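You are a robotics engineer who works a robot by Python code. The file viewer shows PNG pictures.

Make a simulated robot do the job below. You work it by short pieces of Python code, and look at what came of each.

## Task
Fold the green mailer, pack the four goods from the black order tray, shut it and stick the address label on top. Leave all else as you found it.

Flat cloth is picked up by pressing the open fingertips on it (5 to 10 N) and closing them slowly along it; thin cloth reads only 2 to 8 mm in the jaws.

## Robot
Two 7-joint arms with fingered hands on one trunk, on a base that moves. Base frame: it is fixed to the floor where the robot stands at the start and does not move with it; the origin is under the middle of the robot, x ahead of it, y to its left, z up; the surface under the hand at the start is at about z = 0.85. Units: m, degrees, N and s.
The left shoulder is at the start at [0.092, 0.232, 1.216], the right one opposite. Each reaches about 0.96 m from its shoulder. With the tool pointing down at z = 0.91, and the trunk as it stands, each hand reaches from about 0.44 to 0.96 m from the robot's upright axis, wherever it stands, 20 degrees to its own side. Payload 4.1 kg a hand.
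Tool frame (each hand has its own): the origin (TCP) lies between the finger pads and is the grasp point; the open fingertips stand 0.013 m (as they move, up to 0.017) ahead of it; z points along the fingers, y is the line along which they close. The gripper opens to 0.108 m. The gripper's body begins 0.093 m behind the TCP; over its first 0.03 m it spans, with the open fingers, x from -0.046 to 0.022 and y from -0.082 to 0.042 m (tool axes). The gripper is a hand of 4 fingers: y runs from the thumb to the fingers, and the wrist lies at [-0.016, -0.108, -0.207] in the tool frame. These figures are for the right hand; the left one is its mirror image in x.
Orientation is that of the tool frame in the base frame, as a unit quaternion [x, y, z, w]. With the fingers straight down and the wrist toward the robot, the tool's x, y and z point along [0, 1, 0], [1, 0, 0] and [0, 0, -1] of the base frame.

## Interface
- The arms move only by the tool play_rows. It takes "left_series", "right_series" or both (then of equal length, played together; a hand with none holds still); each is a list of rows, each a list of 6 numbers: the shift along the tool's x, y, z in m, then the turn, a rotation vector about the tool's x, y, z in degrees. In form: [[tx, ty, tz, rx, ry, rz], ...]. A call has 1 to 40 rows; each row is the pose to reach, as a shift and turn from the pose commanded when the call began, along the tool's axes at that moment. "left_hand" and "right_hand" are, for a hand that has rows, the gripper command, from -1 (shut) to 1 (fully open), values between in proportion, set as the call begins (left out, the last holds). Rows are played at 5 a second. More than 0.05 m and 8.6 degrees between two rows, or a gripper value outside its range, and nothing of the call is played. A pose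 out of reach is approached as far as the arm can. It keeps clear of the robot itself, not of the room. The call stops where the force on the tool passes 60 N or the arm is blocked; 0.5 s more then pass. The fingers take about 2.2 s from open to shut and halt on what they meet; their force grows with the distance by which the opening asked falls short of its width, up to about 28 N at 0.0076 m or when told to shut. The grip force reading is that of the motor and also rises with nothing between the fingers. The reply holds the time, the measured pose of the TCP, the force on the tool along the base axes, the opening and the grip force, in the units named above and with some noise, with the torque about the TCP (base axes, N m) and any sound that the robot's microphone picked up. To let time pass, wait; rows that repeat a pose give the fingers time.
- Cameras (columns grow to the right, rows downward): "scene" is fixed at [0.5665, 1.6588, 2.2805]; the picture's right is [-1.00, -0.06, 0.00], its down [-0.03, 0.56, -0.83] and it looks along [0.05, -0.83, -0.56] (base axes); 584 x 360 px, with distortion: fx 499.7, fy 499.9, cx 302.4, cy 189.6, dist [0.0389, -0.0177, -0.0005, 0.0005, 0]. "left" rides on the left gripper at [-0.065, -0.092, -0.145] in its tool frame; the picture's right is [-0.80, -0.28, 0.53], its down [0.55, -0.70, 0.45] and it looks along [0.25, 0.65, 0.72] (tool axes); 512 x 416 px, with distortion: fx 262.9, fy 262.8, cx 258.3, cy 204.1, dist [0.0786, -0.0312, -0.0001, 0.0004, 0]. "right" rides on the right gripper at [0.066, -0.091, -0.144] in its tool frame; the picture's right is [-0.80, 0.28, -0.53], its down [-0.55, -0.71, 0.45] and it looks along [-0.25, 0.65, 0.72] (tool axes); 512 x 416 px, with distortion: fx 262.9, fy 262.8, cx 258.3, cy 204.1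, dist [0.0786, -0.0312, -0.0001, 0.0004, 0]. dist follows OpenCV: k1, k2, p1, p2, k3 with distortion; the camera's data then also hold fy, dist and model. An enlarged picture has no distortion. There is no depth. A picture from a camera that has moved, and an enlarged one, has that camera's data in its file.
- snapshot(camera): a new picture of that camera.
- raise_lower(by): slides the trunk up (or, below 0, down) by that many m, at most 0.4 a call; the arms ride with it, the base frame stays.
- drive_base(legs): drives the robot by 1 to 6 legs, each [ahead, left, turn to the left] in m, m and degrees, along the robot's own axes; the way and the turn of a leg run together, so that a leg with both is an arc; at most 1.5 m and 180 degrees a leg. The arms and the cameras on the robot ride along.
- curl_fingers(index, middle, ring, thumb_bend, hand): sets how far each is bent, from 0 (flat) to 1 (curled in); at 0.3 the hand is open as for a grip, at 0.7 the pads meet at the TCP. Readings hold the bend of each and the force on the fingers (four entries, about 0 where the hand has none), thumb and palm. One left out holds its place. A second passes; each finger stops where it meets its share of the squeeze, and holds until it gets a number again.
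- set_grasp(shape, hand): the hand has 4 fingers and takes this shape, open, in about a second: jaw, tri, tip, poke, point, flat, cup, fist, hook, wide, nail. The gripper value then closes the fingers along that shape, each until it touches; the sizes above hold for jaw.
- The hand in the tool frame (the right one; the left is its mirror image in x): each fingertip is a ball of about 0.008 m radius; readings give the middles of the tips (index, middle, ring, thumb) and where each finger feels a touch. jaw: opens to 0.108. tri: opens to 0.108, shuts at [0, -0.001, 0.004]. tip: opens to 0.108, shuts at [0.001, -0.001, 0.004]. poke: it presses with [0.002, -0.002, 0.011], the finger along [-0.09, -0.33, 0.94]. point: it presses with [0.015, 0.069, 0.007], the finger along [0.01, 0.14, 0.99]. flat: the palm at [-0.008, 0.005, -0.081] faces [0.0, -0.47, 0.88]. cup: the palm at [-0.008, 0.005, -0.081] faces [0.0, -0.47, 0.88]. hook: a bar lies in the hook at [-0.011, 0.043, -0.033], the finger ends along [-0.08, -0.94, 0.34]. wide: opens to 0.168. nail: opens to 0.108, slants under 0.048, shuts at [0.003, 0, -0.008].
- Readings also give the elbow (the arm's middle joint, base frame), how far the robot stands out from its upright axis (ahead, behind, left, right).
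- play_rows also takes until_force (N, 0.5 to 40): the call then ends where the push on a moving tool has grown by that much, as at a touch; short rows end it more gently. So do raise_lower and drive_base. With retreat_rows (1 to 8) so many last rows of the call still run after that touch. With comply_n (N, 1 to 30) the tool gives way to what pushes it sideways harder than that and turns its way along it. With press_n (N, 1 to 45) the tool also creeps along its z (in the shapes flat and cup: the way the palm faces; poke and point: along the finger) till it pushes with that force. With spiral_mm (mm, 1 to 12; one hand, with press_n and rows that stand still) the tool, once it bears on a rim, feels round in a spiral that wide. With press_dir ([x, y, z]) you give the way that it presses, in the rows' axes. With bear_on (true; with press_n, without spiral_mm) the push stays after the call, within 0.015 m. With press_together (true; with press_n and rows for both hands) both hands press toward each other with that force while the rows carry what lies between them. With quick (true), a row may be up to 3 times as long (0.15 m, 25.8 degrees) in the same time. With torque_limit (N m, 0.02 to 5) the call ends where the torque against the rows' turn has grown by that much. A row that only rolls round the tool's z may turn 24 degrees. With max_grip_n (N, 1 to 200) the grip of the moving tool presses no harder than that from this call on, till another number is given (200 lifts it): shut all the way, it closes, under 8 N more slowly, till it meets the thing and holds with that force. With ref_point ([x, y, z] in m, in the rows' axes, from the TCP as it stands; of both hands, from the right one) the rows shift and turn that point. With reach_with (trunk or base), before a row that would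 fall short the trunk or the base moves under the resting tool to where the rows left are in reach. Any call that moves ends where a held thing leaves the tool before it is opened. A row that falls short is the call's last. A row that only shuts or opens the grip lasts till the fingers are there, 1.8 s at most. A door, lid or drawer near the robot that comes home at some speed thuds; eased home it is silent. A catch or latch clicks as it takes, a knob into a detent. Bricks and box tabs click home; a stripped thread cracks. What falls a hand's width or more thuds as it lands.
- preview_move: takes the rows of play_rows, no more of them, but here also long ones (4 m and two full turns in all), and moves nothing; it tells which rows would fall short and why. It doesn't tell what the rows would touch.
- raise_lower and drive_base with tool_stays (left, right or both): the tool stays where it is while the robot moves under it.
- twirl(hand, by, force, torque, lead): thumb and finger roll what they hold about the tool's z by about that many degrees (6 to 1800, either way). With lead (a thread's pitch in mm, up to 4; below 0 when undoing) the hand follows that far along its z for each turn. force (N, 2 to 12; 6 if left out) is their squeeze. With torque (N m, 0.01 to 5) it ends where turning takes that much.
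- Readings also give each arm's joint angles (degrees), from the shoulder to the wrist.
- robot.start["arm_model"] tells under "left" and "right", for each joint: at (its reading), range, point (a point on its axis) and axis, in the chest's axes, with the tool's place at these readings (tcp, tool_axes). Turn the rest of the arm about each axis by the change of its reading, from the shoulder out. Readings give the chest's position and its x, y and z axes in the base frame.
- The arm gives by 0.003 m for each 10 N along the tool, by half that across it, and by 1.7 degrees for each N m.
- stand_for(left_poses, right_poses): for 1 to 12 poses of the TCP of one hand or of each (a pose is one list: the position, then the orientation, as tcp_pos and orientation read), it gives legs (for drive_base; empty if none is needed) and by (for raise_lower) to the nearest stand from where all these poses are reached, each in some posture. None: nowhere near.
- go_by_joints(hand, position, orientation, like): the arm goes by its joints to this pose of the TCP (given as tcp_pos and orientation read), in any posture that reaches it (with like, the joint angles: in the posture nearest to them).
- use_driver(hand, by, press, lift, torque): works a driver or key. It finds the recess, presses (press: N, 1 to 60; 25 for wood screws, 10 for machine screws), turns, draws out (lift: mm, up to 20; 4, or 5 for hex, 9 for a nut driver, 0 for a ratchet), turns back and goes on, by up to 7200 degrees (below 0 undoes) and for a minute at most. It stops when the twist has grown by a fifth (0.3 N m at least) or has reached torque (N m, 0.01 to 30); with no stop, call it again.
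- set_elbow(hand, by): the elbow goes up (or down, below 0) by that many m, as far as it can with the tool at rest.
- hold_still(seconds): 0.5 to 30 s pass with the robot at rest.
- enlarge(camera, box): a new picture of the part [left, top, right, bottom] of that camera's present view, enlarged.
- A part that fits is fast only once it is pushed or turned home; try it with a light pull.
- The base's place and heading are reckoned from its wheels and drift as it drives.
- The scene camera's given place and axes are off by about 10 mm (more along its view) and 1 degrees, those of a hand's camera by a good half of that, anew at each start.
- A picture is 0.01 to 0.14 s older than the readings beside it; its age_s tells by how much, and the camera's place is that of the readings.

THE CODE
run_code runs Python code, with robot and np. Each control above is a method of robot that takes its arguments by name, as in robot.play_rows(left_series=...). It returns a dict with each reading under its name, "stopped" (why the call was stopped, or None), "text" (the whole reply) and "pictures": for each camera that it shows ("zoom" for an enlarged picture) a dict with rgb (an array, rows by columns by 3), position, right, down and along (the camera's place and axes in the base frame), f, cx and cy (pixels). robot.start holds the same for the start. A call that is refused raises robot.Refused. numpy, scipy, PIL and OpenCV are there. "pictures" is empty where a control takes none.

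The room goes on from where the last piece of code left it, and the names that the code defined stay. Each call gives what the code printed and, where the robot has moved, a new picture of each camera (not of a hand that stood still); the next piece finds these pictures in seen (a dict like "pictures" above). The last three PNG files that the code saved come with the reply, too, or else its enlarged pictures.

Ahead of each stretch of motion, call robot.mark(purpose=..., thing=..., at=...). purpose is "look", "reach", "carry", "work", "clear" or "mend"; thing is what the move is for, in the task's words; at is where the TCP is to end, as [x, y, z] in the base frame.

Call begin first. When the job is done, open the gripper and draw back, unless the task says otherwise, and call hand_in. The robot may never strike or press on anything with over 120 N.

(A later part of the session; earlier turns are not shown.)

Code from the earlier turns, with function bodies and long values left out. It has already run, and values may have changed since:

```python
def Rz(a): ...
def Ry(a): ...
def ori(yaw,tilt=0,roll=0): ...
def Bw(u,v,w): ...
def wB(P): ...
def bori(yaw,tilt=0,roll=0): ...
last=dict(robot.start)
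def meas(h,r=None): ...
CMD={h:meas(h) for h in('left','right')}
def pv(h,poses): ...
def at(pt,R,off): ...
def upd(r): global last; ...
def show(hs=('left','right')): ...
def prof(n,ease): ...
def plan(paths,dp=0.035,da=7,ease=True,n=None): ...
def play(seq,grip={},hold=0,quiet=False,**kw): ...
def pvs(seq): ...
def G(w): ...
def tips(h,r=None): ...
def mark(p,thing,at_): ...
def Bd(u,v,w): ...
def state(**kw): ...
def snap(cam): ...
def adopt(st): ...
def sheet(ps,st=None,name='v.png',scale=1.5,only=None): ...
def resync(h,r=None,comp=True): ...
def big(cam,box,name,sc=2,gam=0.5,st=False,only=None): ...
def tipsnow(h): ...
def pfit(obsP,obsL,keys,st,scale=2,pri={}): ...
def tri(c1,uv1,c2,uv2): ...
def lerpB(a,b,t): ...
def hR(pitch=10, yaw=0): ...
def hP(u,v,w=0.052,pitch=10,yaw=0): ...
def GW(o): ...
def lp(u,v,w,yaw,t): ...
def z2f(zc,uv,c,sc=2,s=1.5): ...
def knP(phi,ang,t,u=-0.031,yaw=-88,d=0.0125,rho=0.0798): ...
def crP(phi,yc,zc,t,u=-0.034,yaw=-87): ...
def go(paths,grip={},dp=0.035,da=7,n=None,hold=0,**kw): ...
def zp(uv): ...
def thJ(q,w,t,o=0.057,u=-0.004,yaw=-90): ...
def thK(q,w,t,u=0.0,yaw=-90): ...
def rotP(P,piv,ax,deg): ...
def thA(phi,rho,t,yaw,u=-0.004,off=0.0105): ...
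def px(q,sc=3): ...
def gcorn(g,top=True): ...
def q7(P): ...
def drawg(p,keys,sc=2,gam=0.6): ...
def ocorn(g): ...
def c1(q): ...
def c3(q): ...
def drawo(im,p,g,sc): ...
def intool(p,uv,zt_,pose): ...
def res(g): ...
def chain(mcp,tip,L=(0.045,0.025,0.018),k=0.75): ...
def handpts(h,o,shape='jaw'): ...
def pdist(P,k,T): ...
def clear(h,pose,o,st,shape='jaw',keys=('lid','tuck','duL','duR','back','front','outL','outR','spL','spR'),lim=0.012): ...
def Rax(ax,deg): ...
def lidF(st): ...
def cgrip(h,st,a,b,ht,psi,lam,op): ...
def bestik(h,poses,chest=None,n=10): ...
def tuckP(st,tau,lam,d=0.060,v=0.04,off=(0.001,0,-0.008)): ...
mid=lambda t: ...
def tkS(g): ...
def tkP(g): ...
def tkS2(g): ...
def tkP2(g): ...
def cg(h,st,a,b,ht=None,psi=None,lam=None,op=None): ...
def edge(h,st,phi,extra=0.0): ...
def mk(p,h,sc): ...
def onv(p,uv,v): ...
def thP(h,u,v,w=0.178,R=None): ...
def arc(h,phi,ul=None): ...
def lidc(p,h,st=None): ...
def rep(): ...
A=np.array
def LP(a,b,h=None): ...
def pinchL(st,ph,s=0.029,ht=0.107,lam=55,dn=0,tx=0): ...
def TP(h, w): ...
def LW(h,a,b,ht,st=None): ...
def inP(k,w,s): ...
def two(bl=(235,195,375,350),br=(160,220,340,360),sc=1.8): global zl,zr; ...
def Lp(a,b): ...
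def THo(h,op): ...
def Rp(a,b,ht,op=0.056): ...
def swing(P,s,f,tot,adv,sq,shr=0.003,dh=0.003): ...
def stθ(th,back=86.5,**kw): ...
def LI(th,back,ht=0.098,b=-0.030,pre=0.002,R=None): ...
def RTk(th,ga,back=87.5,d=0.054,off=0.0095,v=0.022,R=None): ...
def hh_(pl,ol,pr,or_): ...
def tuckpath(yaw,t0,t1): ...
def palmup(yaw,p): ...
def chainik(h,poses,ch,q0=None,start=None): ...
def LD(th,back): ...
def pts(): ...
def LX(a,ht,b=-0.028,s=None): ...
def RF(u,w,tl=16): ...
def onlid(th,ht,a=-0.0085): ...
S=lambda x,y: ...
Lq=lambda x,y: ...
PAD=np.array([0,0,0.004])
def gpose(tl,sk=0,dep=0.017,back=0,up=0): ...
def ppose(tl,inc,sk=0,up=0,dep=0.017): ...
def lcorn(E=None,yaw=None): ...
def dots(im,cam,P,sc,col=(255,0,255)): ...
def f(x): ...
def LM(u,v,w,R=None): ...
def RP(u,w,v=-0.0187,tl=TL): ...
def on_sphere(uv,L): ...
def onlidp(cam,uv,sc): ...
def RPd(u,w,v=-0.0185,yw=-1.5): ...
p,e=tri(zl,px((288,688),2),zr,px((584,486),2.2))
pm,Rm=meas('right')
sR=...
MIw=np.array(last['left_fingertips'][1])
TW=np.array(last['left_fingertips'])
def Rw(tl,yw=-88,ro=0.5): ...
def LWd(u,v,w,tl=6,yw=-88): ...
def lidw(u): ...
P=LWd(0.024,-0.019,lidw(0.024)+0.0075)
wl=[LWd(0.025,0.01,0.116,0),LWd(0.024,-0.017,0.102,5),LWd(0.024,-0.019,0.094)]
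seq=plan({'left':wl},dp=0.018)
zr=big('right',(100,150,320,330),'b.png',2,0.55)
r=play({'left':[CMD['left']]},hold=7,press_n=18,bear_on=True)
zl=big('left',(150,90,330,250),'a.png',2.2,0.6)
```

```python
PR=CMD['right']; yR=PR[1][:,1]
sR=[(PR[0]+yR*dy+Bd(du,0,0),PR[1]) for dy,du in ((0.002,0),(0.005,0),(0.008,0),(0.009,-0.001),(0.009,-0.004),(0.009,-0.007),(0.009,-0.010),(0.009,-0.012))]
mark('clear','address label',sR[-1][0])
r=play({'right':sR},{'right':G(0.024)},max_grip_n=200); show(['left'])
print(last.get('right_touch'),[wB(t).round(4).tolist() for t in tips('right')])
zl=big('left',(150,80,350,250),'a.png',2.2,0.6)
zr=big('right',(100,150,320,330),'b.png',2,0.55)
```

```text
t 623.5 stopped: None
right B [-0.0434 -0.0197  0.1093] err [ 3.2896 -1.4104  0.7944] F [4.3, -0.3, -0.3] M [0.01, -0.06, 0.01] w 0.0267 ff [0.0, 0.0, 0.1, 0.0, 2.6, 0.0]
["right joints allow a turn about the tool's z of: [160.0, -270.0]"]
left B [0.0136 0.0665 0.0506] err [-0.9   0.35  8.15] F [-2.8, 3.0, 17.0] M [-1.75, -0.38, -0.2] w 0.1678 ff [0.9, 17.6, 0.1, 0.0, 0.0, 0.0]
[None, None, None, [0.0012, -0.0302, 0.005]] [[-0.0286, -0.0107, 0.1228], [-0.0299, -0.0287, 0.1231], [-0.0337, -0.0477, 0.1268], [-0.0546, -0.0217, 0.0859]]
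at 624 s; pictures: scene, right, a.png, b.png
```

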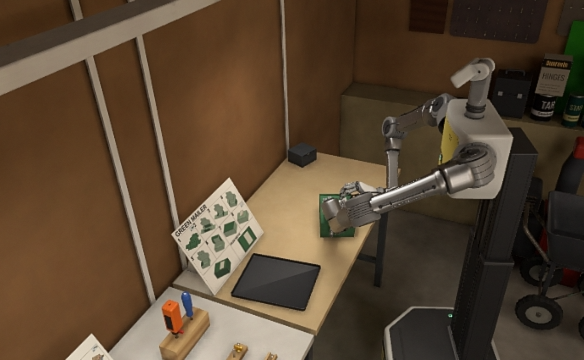

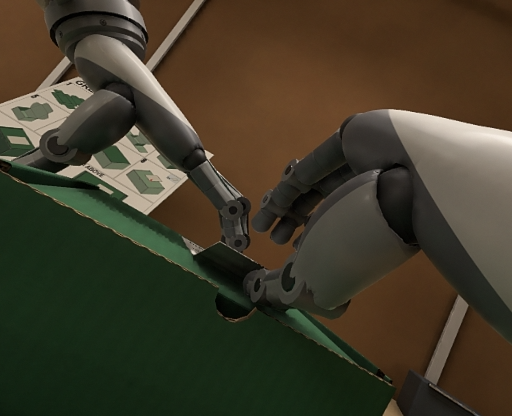

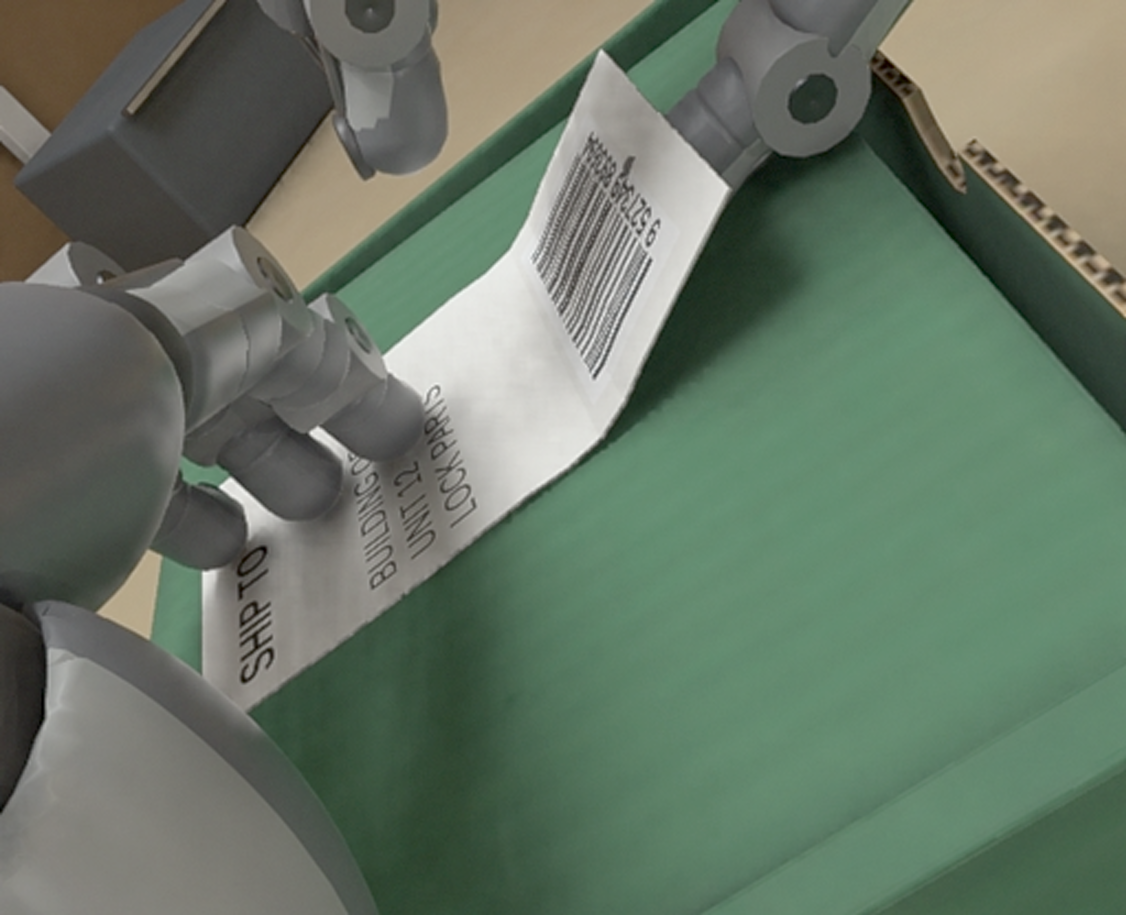

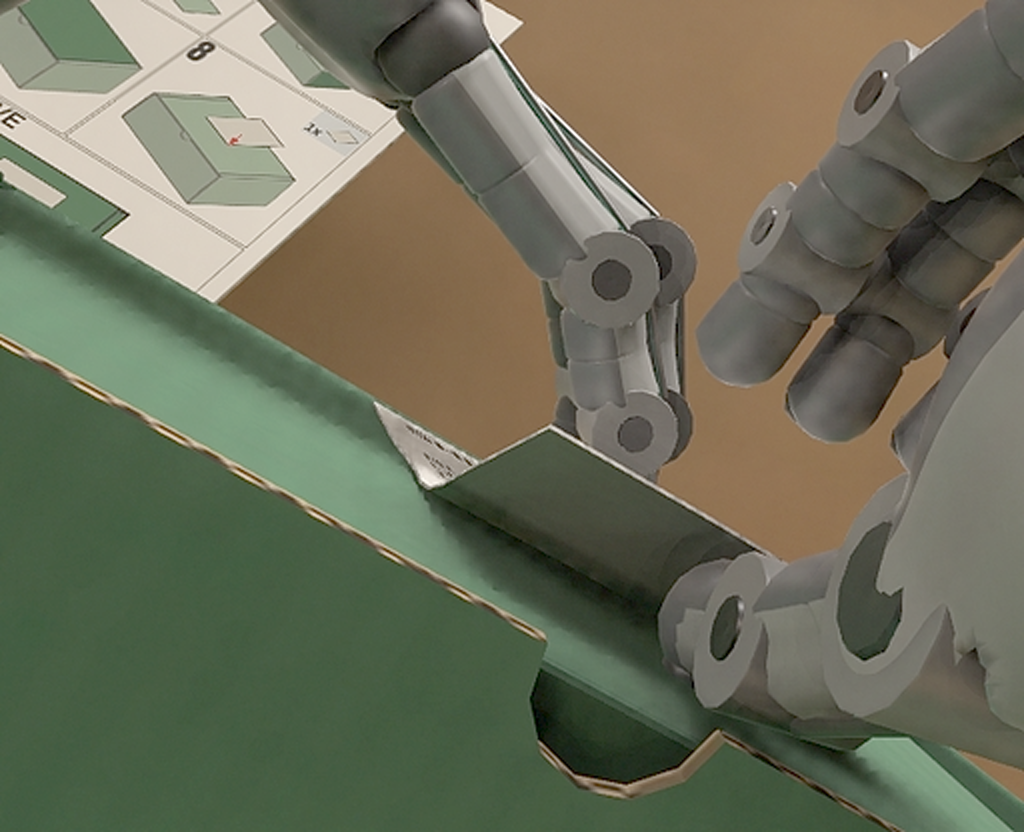

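```python
PR=CMD['right']
sR=[(PR[0]+Bd(du,0,dw),PR[1]) for du,dw in ((-0.002,0.001),(-0.004,0.0015),(-0.006,0.0015),(-0.008,0.0015),(-0.010,0.0015))]
r=play({'right':sR},until_force=8); show(['left'])
print(last.get('right_touch'),[wB(t).round(4).tolist() for t in tips('right')])
zl=big('left',(150,80,350,250),'a.png',2.2,0.6)
zr=big('right',(100,150,320,330),'b.png',2,0.55)
```

```text
t 625.0 stopped: None
right B [-0.053  -0.0204  0.112 ] err [ 3.6826 -2.1352  1.9944] F [5.5, -0.3, -2.0] M [0.0, -0.09, 0.02] w 0.0237 ff [0.1, 0.1, 0.0, 0.0, 0.4, 0.1]
["right joints allow a turn about the tool's z of: [160.0, -270.0]"]
left B [0.0134 0.0668 0.051 ] err [-1.1   0.55  8.55] F [-3.1, 2.1, 18.7] M [-1.75, -0.38, -0.17] w 0.1673 ff [0.3, 17.9, 0.0, 0.1, 0.0, 0.0]
[None, None, None, [-0.0014, -0.0171, 0.0034]] [[-0.0383, -0.0114, 0.1255], [-0.0396, -0.0294, 0.1258], [-0.0434, -0.0484, 0.1295], [-0.063, -0.0222, 0.089]]
at 625 s; pictures: scene, right, a.png, b.png
```

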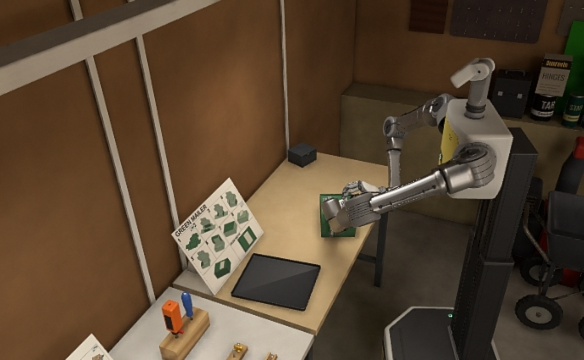

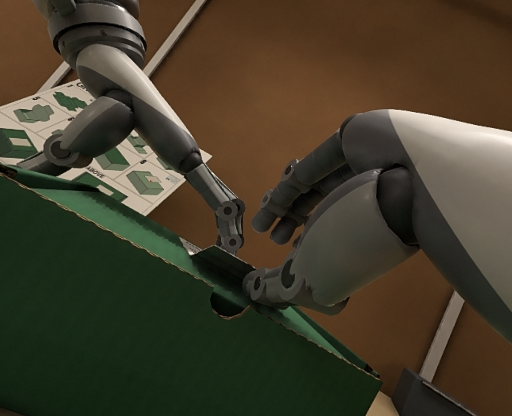

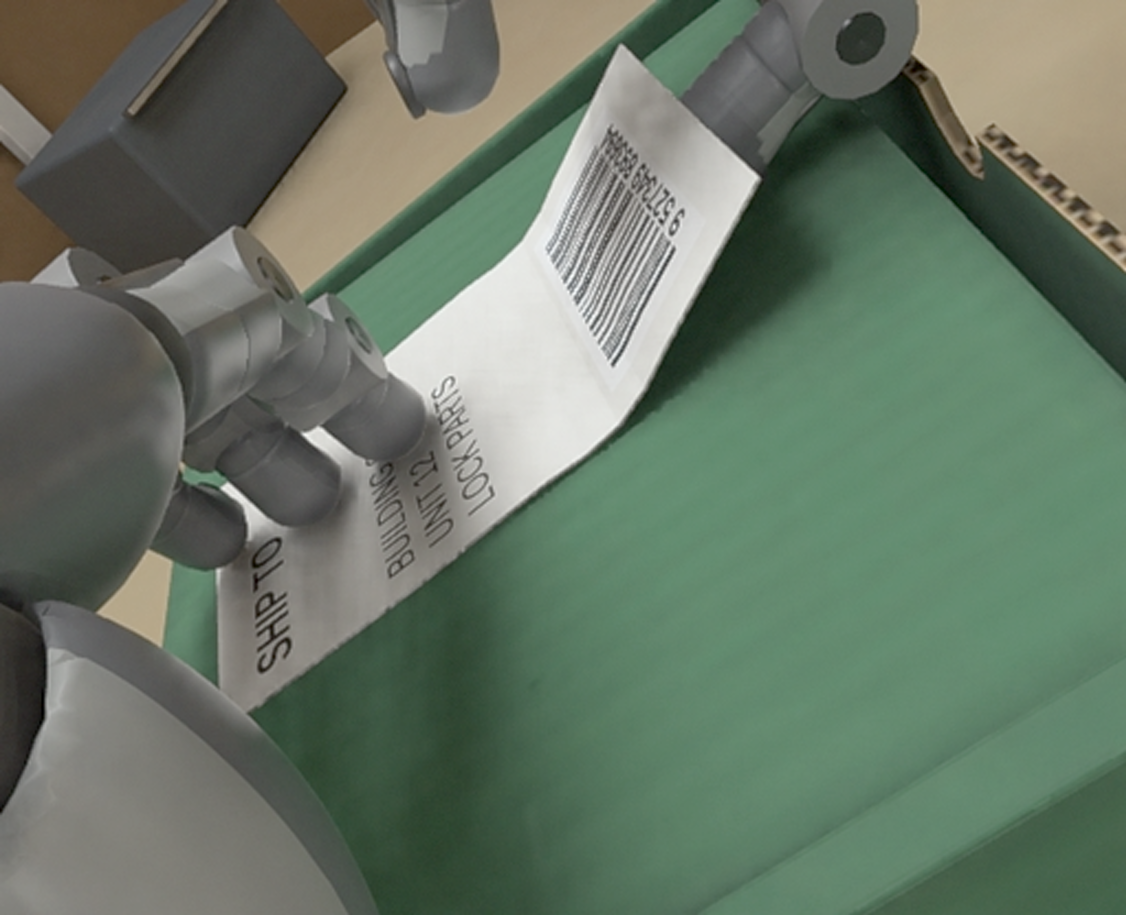

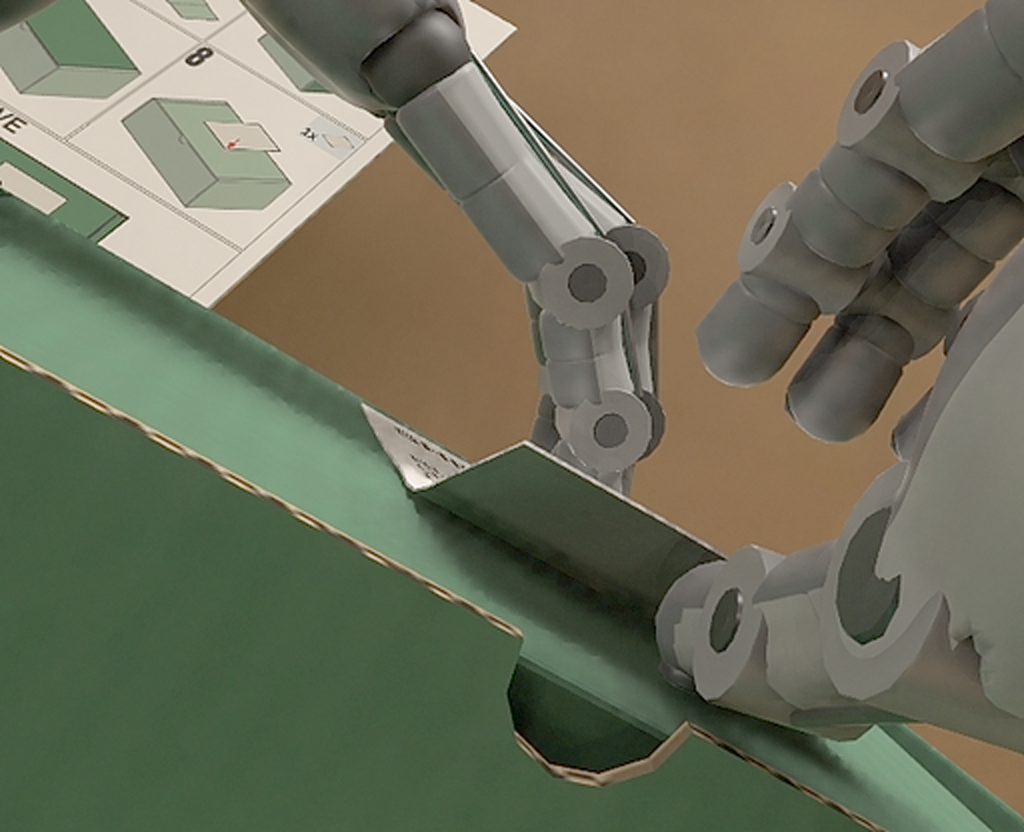

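```python
r=play({'left':[CMD['left']]},hold=4,press_n=26,bear_on=True)
PR=CMD['right']; THc=np.array(last['right_fingertips'][3]); thc=PR[0]+PR[1]@THc
fs=np.array(prof(8,True))
sR=[at(thc+Bd(-0.013*f,0,-0.001*f),Rax(Bd(0,1,0),30*f)@PR[1],THc) for f in fs]
print(sR[-1][1][:,2].round(2),pvs({'right':sR}),clear('right',sR[-1],0.024,state()))
assert sR[-1][1][2,2]<PR[1][2,2]
r=play({'right':sR},until_force=7); show(['left'])
print(last.get('right_touch'),[wB(t).round(4).tolist() for t in tips('right')])
zl=big('left',(150,60,370,250),'a.png',2.2,0.6)
zr=big('right',(100,150,320,380),'b.png',2,0.55)
```

```text
t 626.4 stopped: None
left B [0.0139 0.0669 0.0493] err [-0.525  1.25  11.5  ] F [-2.1, 5.0, 23.0] M [-2.23, -0.45, -0.09] w 0.1675 ff [1.2, 21.9, 0.0, 0.0, 0.0, 0.1]
["left joints allow a turn about the tool's z of: [70.0, -160.0]"]
[ 0.49 -0.   -0.87] ['every row is in reach'] {'thT/lid': 9.6, 'thT/tuck': 10.7, 'thT/front': 6.3}
t 629.3 stopped: None
right B [-0.0582 -0.0211  0.1041] err [ 2.8723 -2.8741  1.5874] F [1.1, -0.2, 0.0] M [-0.02, -0.01, 0.0] w 0.0222 ff [0.1, 0.1, 0.0, 0.0, 0.1, 0.1]
["right joints allow a turn about the tool's z of: [120.0, -130.0]"]
left B [0.0142 0.0664 0.0493] err [-0.225  0.75  11.5  ] F [-3.6, 5.4, 25.5] M [-2.47, -0.47, -0.24] w 0.1674 ff [2.1, 23.4, 0.0, 0.0, 0.0, 0.0]
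None [[-0.0386, -0.0121, 0.1082], [-0.0396, -0.0301, 0.1093], [-0.041, -0.0491, 0.1145], [-0.0748, -0.0222, 0.0918]]
at 629 s; pictures: scene, right, left, a.png, b.png
```

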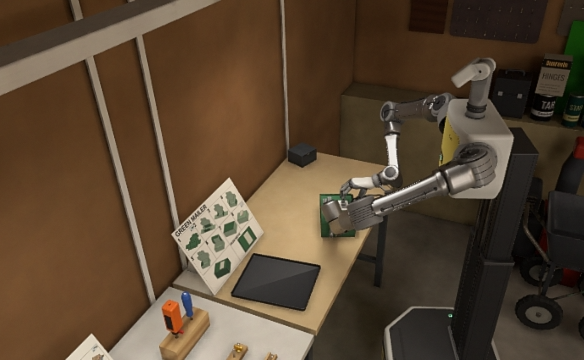

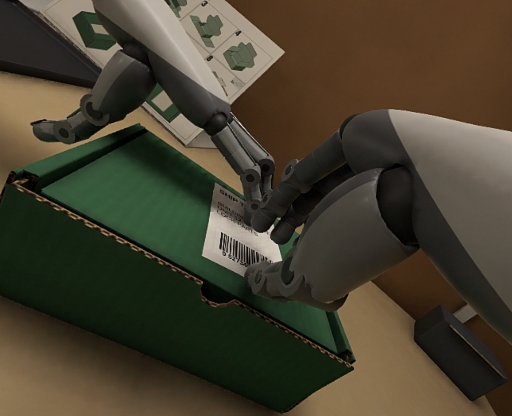

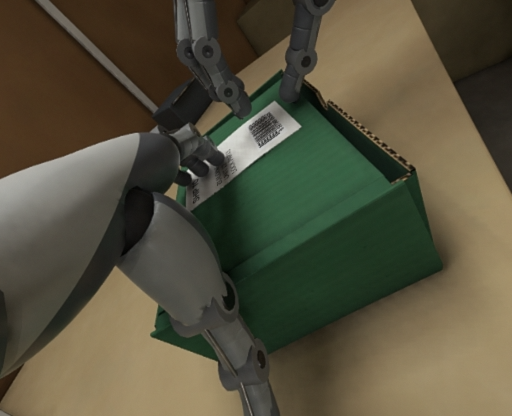

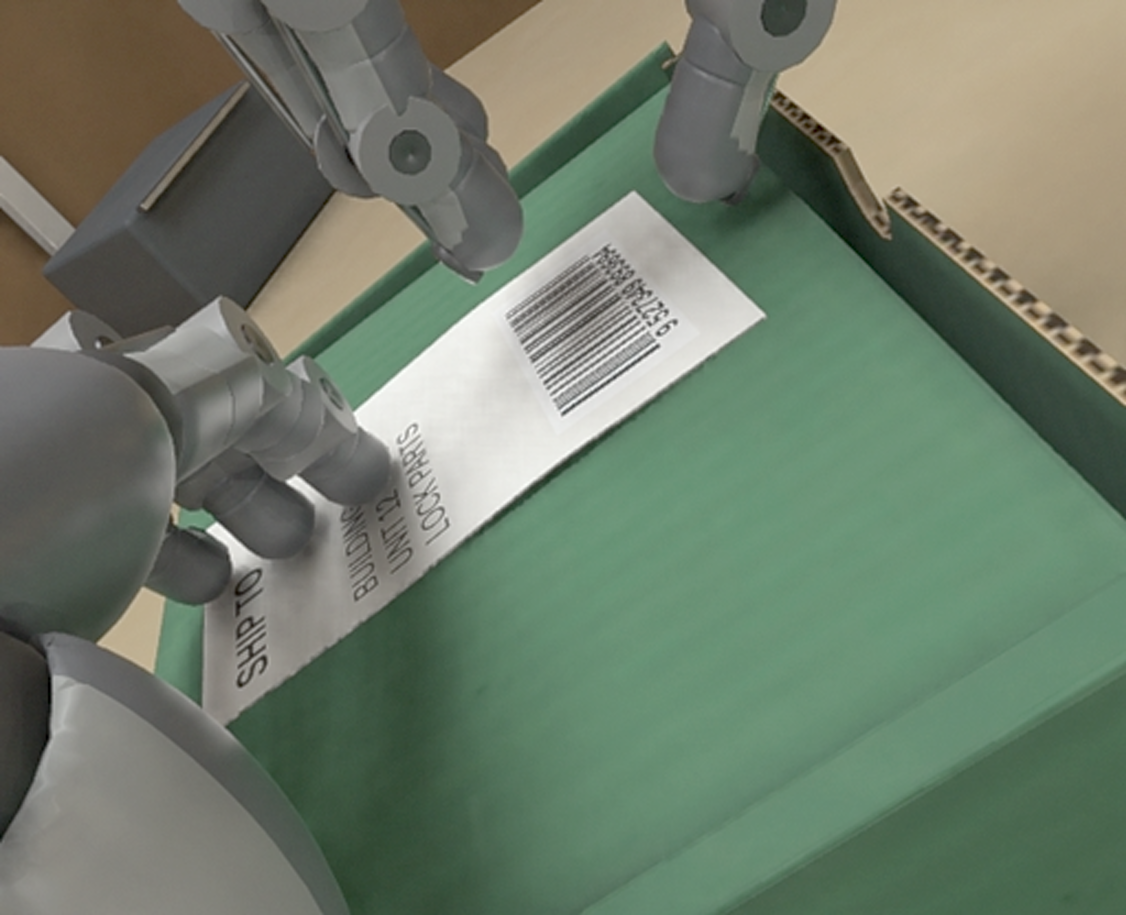

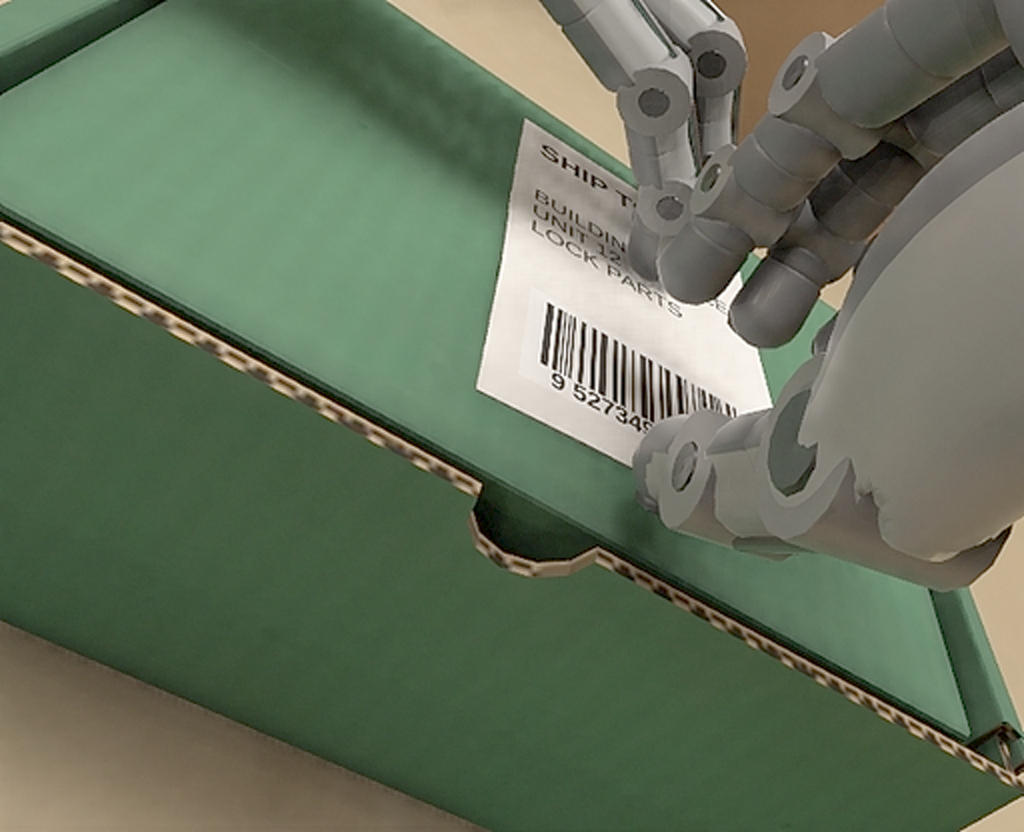

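```python
print(last['left_bend'],last['left_fingertips'])
tl_now=tips('left')[1]; pB=wB(tl_now); print(pB)
PL=CMD['left']; PR=CMD['right']
Rend=(np.array([0.475,-0.375,1.04]),ori(20,12))
wr=[(PR[0]+Bd(-0.012,-0.01,0.03),PR[1]),Rend]
wl=[(PL[0]+[0,0,0.013],PL[1]),LWd(0.024,-0.02,0.0925,0),LWd(0.024,-0.02,0.0925,-6)]
seq=plan({'left':wl,'right':wr},dp=0.03,da=5); print(len(seq['left']),pvs(seq))
print([wB(p[0]+p[1]@MIw).round(4).tolist() for p in seq['left']])
```

```text
[0.12, 0.14, 0.1, 0.0] [[-0.0088, 0.0907, -0.0189], [0.0098, 0.0921, -0.0203], [0.0285, 0.0928, -0.0232], [0.0102, -0.0898, -0.0164]]
[ 0.026  -0.0188  0.0892]
8 ['every row is in reach']
[[0.0254, -0.0192, 0.0857], [0.0251, -0.0197, 0.0895], [0.0248, -0.0201, 0.0905], [0.0245, -0.0202, 0.0914], [0.0241, -0.02, 0.0924], [0.024, -0.0201, 0.0925], [0.024, -0.0201, 0.0925], [0.024, -0.02, 0.0925]]
at 629 s; pictures: scene
```

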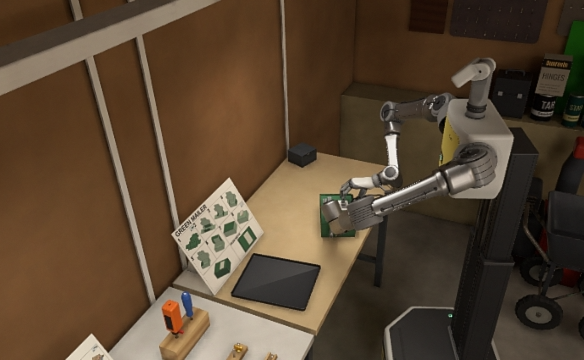

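```python
tn=tipsnow('left'); ft=np.array(last['left_fingertips']); Rc=Rw(6)
res=tn-ft@Rc.T; print((res-res.mean(0)).round(4)); res2=tn-ft@CMD['left'][1].T; print((res2-res2.mean(0)).round(4))
Rk=Rc if np.abs(res-res.mean(0)).max()<np.abs(res2-res2.mean(0)).max() else CMD['left'][1]
CMD['left']=((tn-ft@Rk.T).mean(0),Rk); PL=CMD['left']; print(wB(PL[0]+PL[1]@MIw))
wl=[(PL[0]+[0,0,0.016],PL[1]),LWd(0.024,-0.02,0.092,0),LWd(0.024,-0.02,0.0925,-6)]
seq=plan({'left':wl,'right':wr},dp=0.028,da=4); print(len(seq['left']),pvs(seq))
mark('clear','address label',Rend[0])
r=go({'left':wl,'right':wr},{'right':1.0},dp=0.028,da=4)
print(last['left_bend'],last['left_fingertips'],[wB(t).round(4).tolist() for t in tips('left')])
cl=snap('left'); cr=snap('right'); sheet([cl,cr],state(),'v.png',1.9,only=['lid','front','outL','outR'])
```

```text
[[-0.0003 -0.0004  0.002 ]
 [ 0.0001  0.0005  0.0016]
 [-0.0006  0.0005  0.0018]
 [ 0.0008 -0.0006 -0.0055]]
[[ 0.0003 -0.0012 -0.0024]
 [ 0.0006 -0.0003 -0.0032]
 [-0.     -0.0004 -0.0033]
 [-0.0009  0.002   0.009 ]]
[ 0.0235 -0.0212  0.0645]
10 ['every row is in reach']
t 632.4 stopped: None
left B [0.0115 0.0729 0.0812] err [-0.012   0.6323 -2.0168] F [-0.4, 0.8, -0.7] M [0.02, 0.02, 0.02] w 0.1666 ff [0.0, 0.1, 0.0, 0.0, 0.0, 0.0]
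right B [-0.057  -0.1653  0.1904] err [ 5.1 -0.8 -0.1] F [0.0, 0.1, -0.7] M [-0.04, 0.0, 0.0] w 0.1044 ff [0.0, 0.0, 0.1, 0.1, 0.1, 0.1]
["left joints allow a turn about the tool's z of: [70.0, -170.0]", "right joints allow a turn about the tool's z of: [120.0, -10.0]"]
[0.12, 0.14, 0.1, 0.0] [[-0.0088, 0.0907, -0.0189], [0.0102, 0.0911, -0.0185], [0.0285, 0.0928, -0.0232], [0.0102, -0.0898, -0.0164]] [[0.006, -0.0191, 0.0936], [0.025, -0.0189, 0.093], [0.0434, -0.0202, 0.0974], [0.0188, 0.1616, 0.104]]
at 632 s; pictures: scene, right, left, v.png
```

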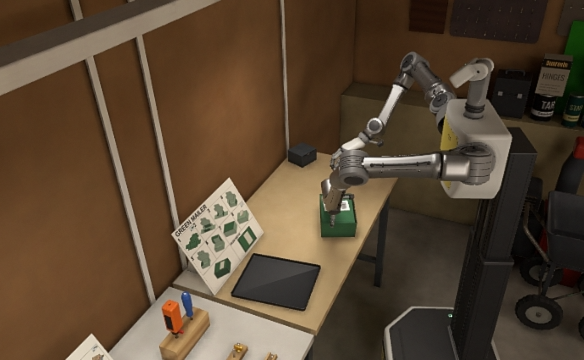

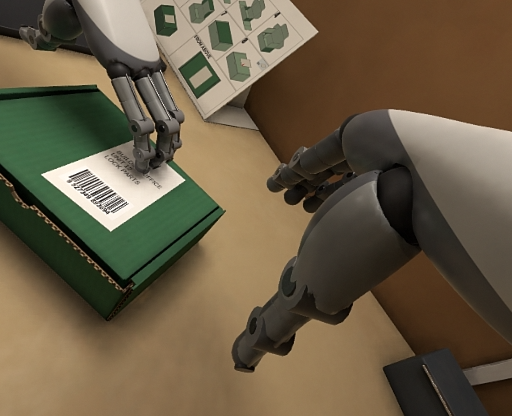

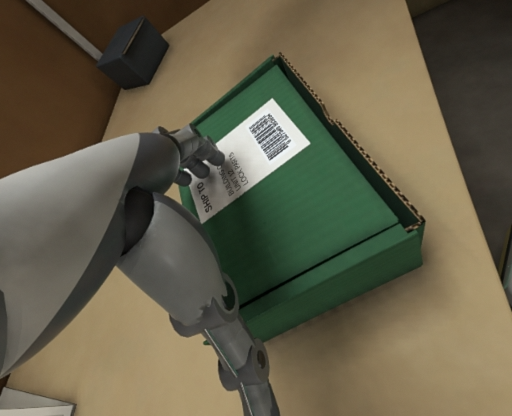

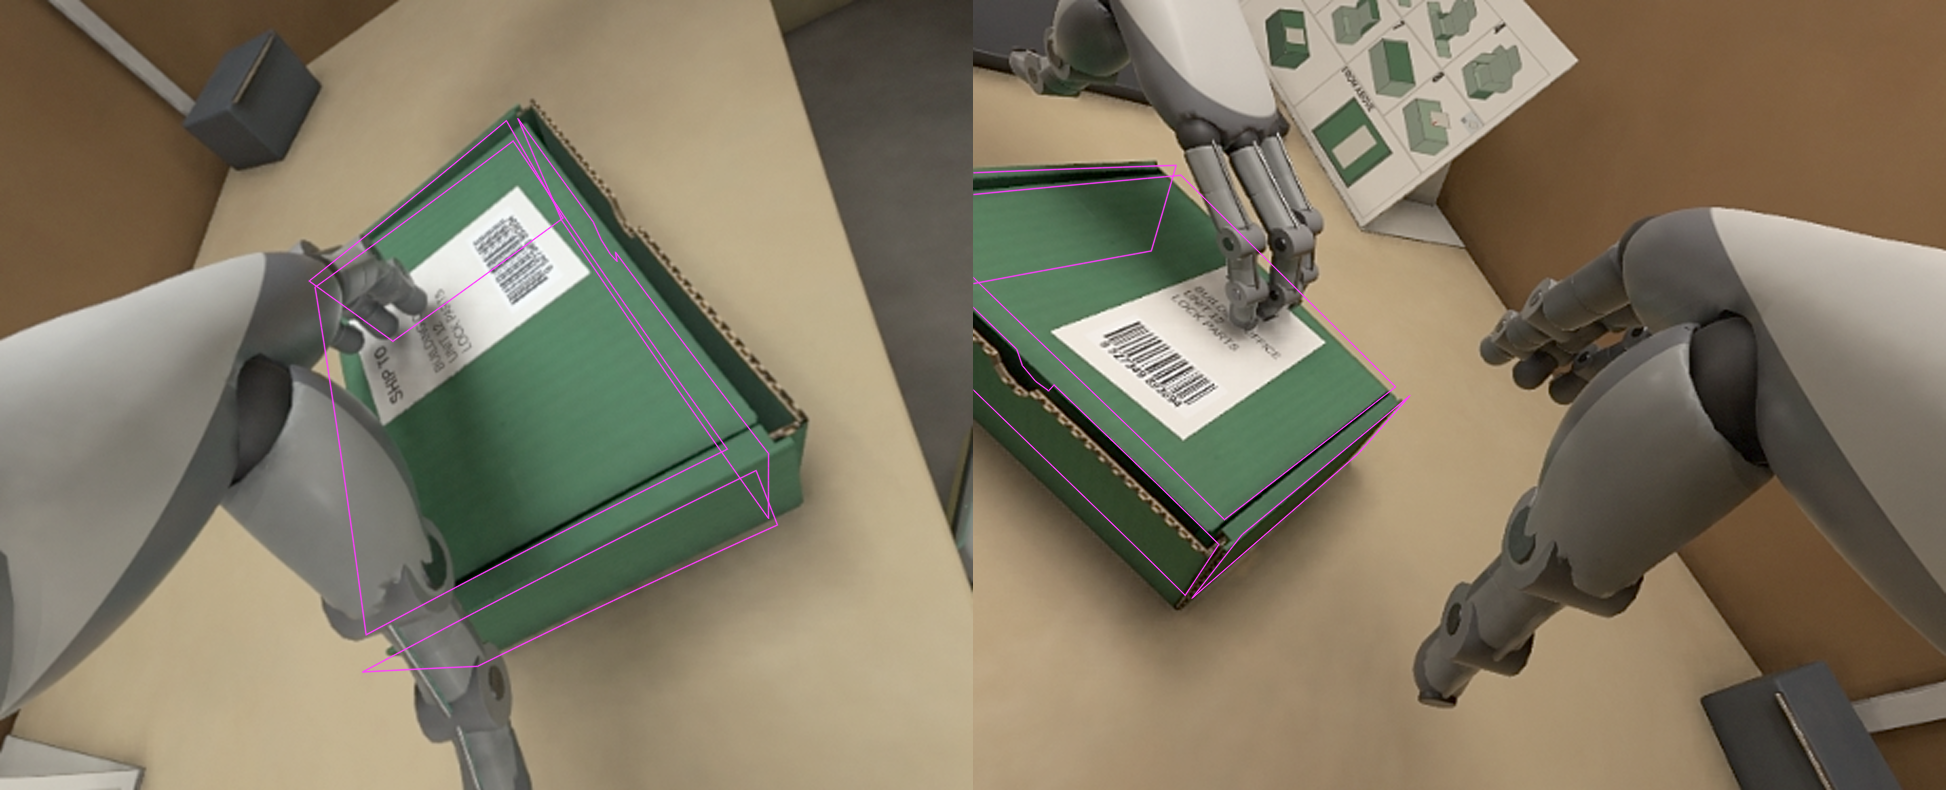

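```python
k=2/1.9
oL=[(cl,A([532,101.])*k,'front',(-0.1526,-0.1108,0)),(cl,A([806,421.])*k,'front',(-0.1526,0.1108,0)),(cl,A([528,120.])*k,'lid',(0.2995,-0.103,-0.0013)),(cl,A([757,417.])*k,'lid',(0.2995,0.103,-0.0013)),(cl,A([803,502.])*k,'floor',(-0.0765,0.1145,-0.0013))]
oR=[(cr,A([1213-973,530.])*k,'lid',(0.2995,-0.103,-0.0013)),(cr,A([1391-973,393.])*k,'lid',(0.1535,-0.103,-0.0013)),(cr,A([1165-973,175.])*k,'lid',(0.1535,0.103,-0.0013)),(cr,A([1178-973,609.])*k,'floor',(-0.0765,-0.1145,-0.0013))]
st=pfit(oL+oR,[],['x','y','yaw','lid'],state(),2); adopt(st)
for nm,cam,uv in (('nearR',cl,(517,186)),('nearL',cl,(589,273)),('farL',cl,(384,426)),('nearR',cr,(1183-973,440)),('nearL',cr,(1052-973,331)),('farR',cr,(1325-973,343))): print(nm,onlidp(cam,uv,1.9))
mark('work','address label',LWd(0.024,-0.02,0.088,-6)[0])
r=upd(robot.curl_fingers(ring=0.127,hand='left')); print(last['left_bend'],last['left_fingertips'],[wB(t).round(4).tolist() for t in tips('left')])
```

```text
{'x': 0.5208, 'y': -0.2106, 'yaw': 2.9801, 'lid': 88.453} [-1.  3.  0.  2. -6.  1.  2.  0.  1.  3.  0.  3. -2. -1.  1.  1.  1.  8.]
nearR [-0.053  -0.0603  0.079 ]
nearL [-0.0578  0.0158  0.0789]
farL [0.0557 0.023  0.0806]
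nearR [-0.0529 -0.0592  0.079 ]
nearL [-0.0575  0.0166  0.079 ]
farR [ 0.0625 -0.0503  0.0807]
[0.12, 0.14, 0.12, 0.0] [[-0.0088, 0.0907, -0.0189], [0.0102, 0.0911, -0.0185], [0.0325, 0.09, -0.0189], [0.0102, -0.0898, -0.0164]] [[0.0159, -0.0177, 0.0936], [0.0349, -0.0177, 0.093], [0.0572, -0.0161, 0.0932], [0.0313, 0.1629, 0.104]]
at 633 s; pictures: scene
```

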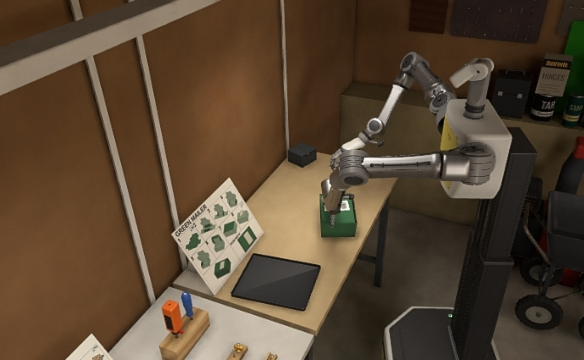

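```python
resync('left',comp=False); MIw=np.array(last['left_fingertips'][1])
RW=Rax(Bd(0,1,0),-2.0)@Rz(2)@CMD['left'][1]
tt=np.array(last['left_fingertips'])@RW.T; print((tt[:,2]-tt[1,2]).round(4))
LCn=np.array([0.002,-0.018]); ca,sa_=np.cos(np.radians(4)),np.sin(np.radians(4))
def LQ(p,q,dw=0.0): 
    u=LCn[0]+p*ca-(q+0.003)*sa_; v=LCn[1]+p*sa_+(q+0.003)*ca
    return at(Bw(u,v,lidw(u)+0.0105+dw),RW,MIw)
def line(a,b,st_=0.009):
    n=int(np.ceil(np.hypot(b[0]-a[0],b[1]-a[1])/st_)); return [(a[0]+(b[0]-a[0])*i/n,a[1]+(b[1]-a[1])*i/n) for i in range(1,n+1)]
pq=[(0.031,-0.003)]*4+line((0.031,-0.003),(0.030,0.031))+line((0.030,0.031),(0.030,-0.031))
seq=[LQ(*x) for x in pq]; print(len(seq),pvs({'left':seq+[LQ(-0.034,-0.031),LQ(-0.034,0.031)]}))
mark('work','address label',seq[-1][0])
r=play({'left':seq},press_n=11); print([wB(t).round(4).tolist() for t in tips('left')],last.get('left_touch'))
cr2=snap('right'); sheet([cr2],state(),'v.png',2.2,only=['lid','front'])
```

```text
[-0.0001  0.      0.001   0.0106]
15 ['every row is in reach']
t 636.8 stopped: None
left B [0.0216 0.0492 0.0697] err [-0.15  1.05  5.05] F [-0.6, 4.2, 10.1] M [-1.04, -0.33, 0.03] w 0.1682 ff [1.2, 4.0, 5.0, 0.1, 0.0, 0.0]
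["left joints allow a turn about the tool's z of: [60.0, -150.0]"]
[[0.0169, -0.0437, 0.0865], [0.0356, -0.0442, 0.0881], [0.0579, -0.0411, 0.0871], [0.0262, 0.1388, 0.0894]] [[-0.0092, 0.0924, -0.0135], [0.0093, 0.0988, -0.0139], [0.0335, 0.0945, -0.0132], None]
at 637 s; pictures: scene, left, v.png
```

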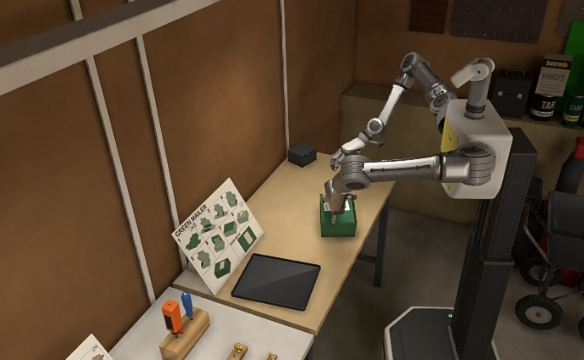

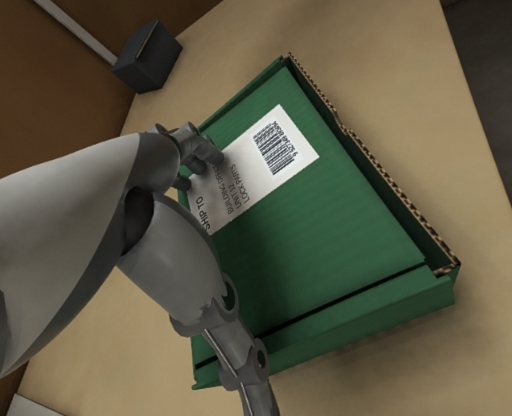

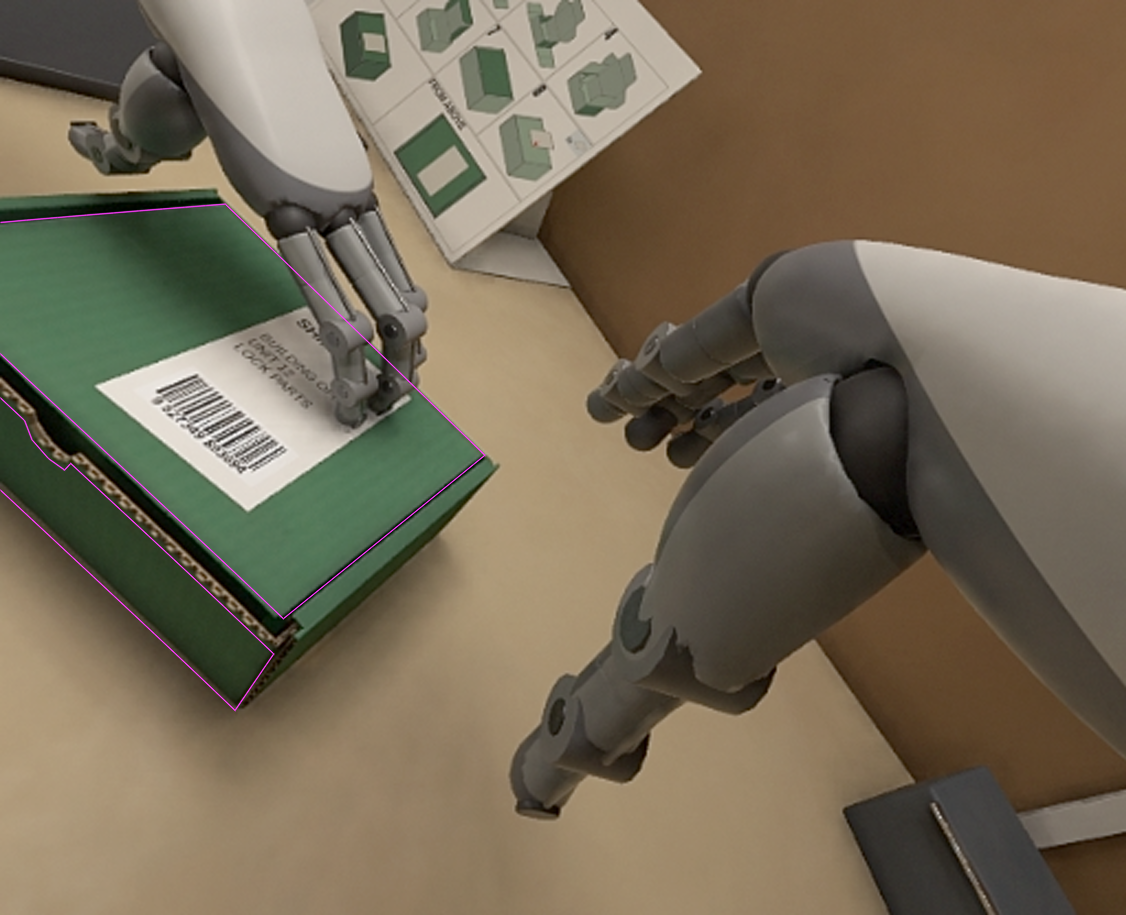

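```python
PL=CMD['left']; b0=LQ(0.030,-0.031)[0]
pq=line((0.030,-0.031),(-0.003,-0.032))+line((-0.003,-0.032),(-0.003,0.031))+line((-0.003,0.031),(-0.035,0.031))+line((-0.035,0.031),(-0.035,-0.032))
tipc=PL[0]+PL[1]@MIw; R2=Rax(Bd(0,1,0),-0.7)@PL[1]
seq=[at(tipc+LQ(*x)[0]-b0,R2,MIw) for x in pq]; print(len(seq),pvs({'left':seq}))
mark('work','address label',seq[-1][0])
r=play({'left':seq},press_n=11); print([wB(t).round(4).tolist() for t in tips('left')],last.get('left_touch'))
zr=big('right',(0,90,240,330),'b.png',2.2,0.7,st=state(),only=['lid'])
zl=big('left',(150,60,380,260),'a.png',2.2,0.7)
```

```text
24 ['every row is in reach']
t 642.1 stopped: None
left B [-0.0436  0.0427  0.0637] err [-0.375  1.175  6.8  ] F [-1.5, 4.7, 13.6] M [-0.92, -0.28, 0.05] w 0.173 ff [3.0, 3.2, 4.6, 0.0, 2.8, 0.0]
["left joints allow a turn about the tool's z of: [90.0, -140.0]"]
[[-0.0459, -0.054, 0.0838], [-0.0266, -0.0559, 0.0859], [-0.005, -0.0517, 0.0841], [-0.0399, 0.1338, 0.0847]] [[-0.0063, 0.0978, -0.0179], [0.0078, 0.1039, -0.0186], [0.0347, 0.0957, -0.0166], [0.009, -0.0814, -0.0142]]
at 642 s; pictures: scene, left, b.png, a.png
```

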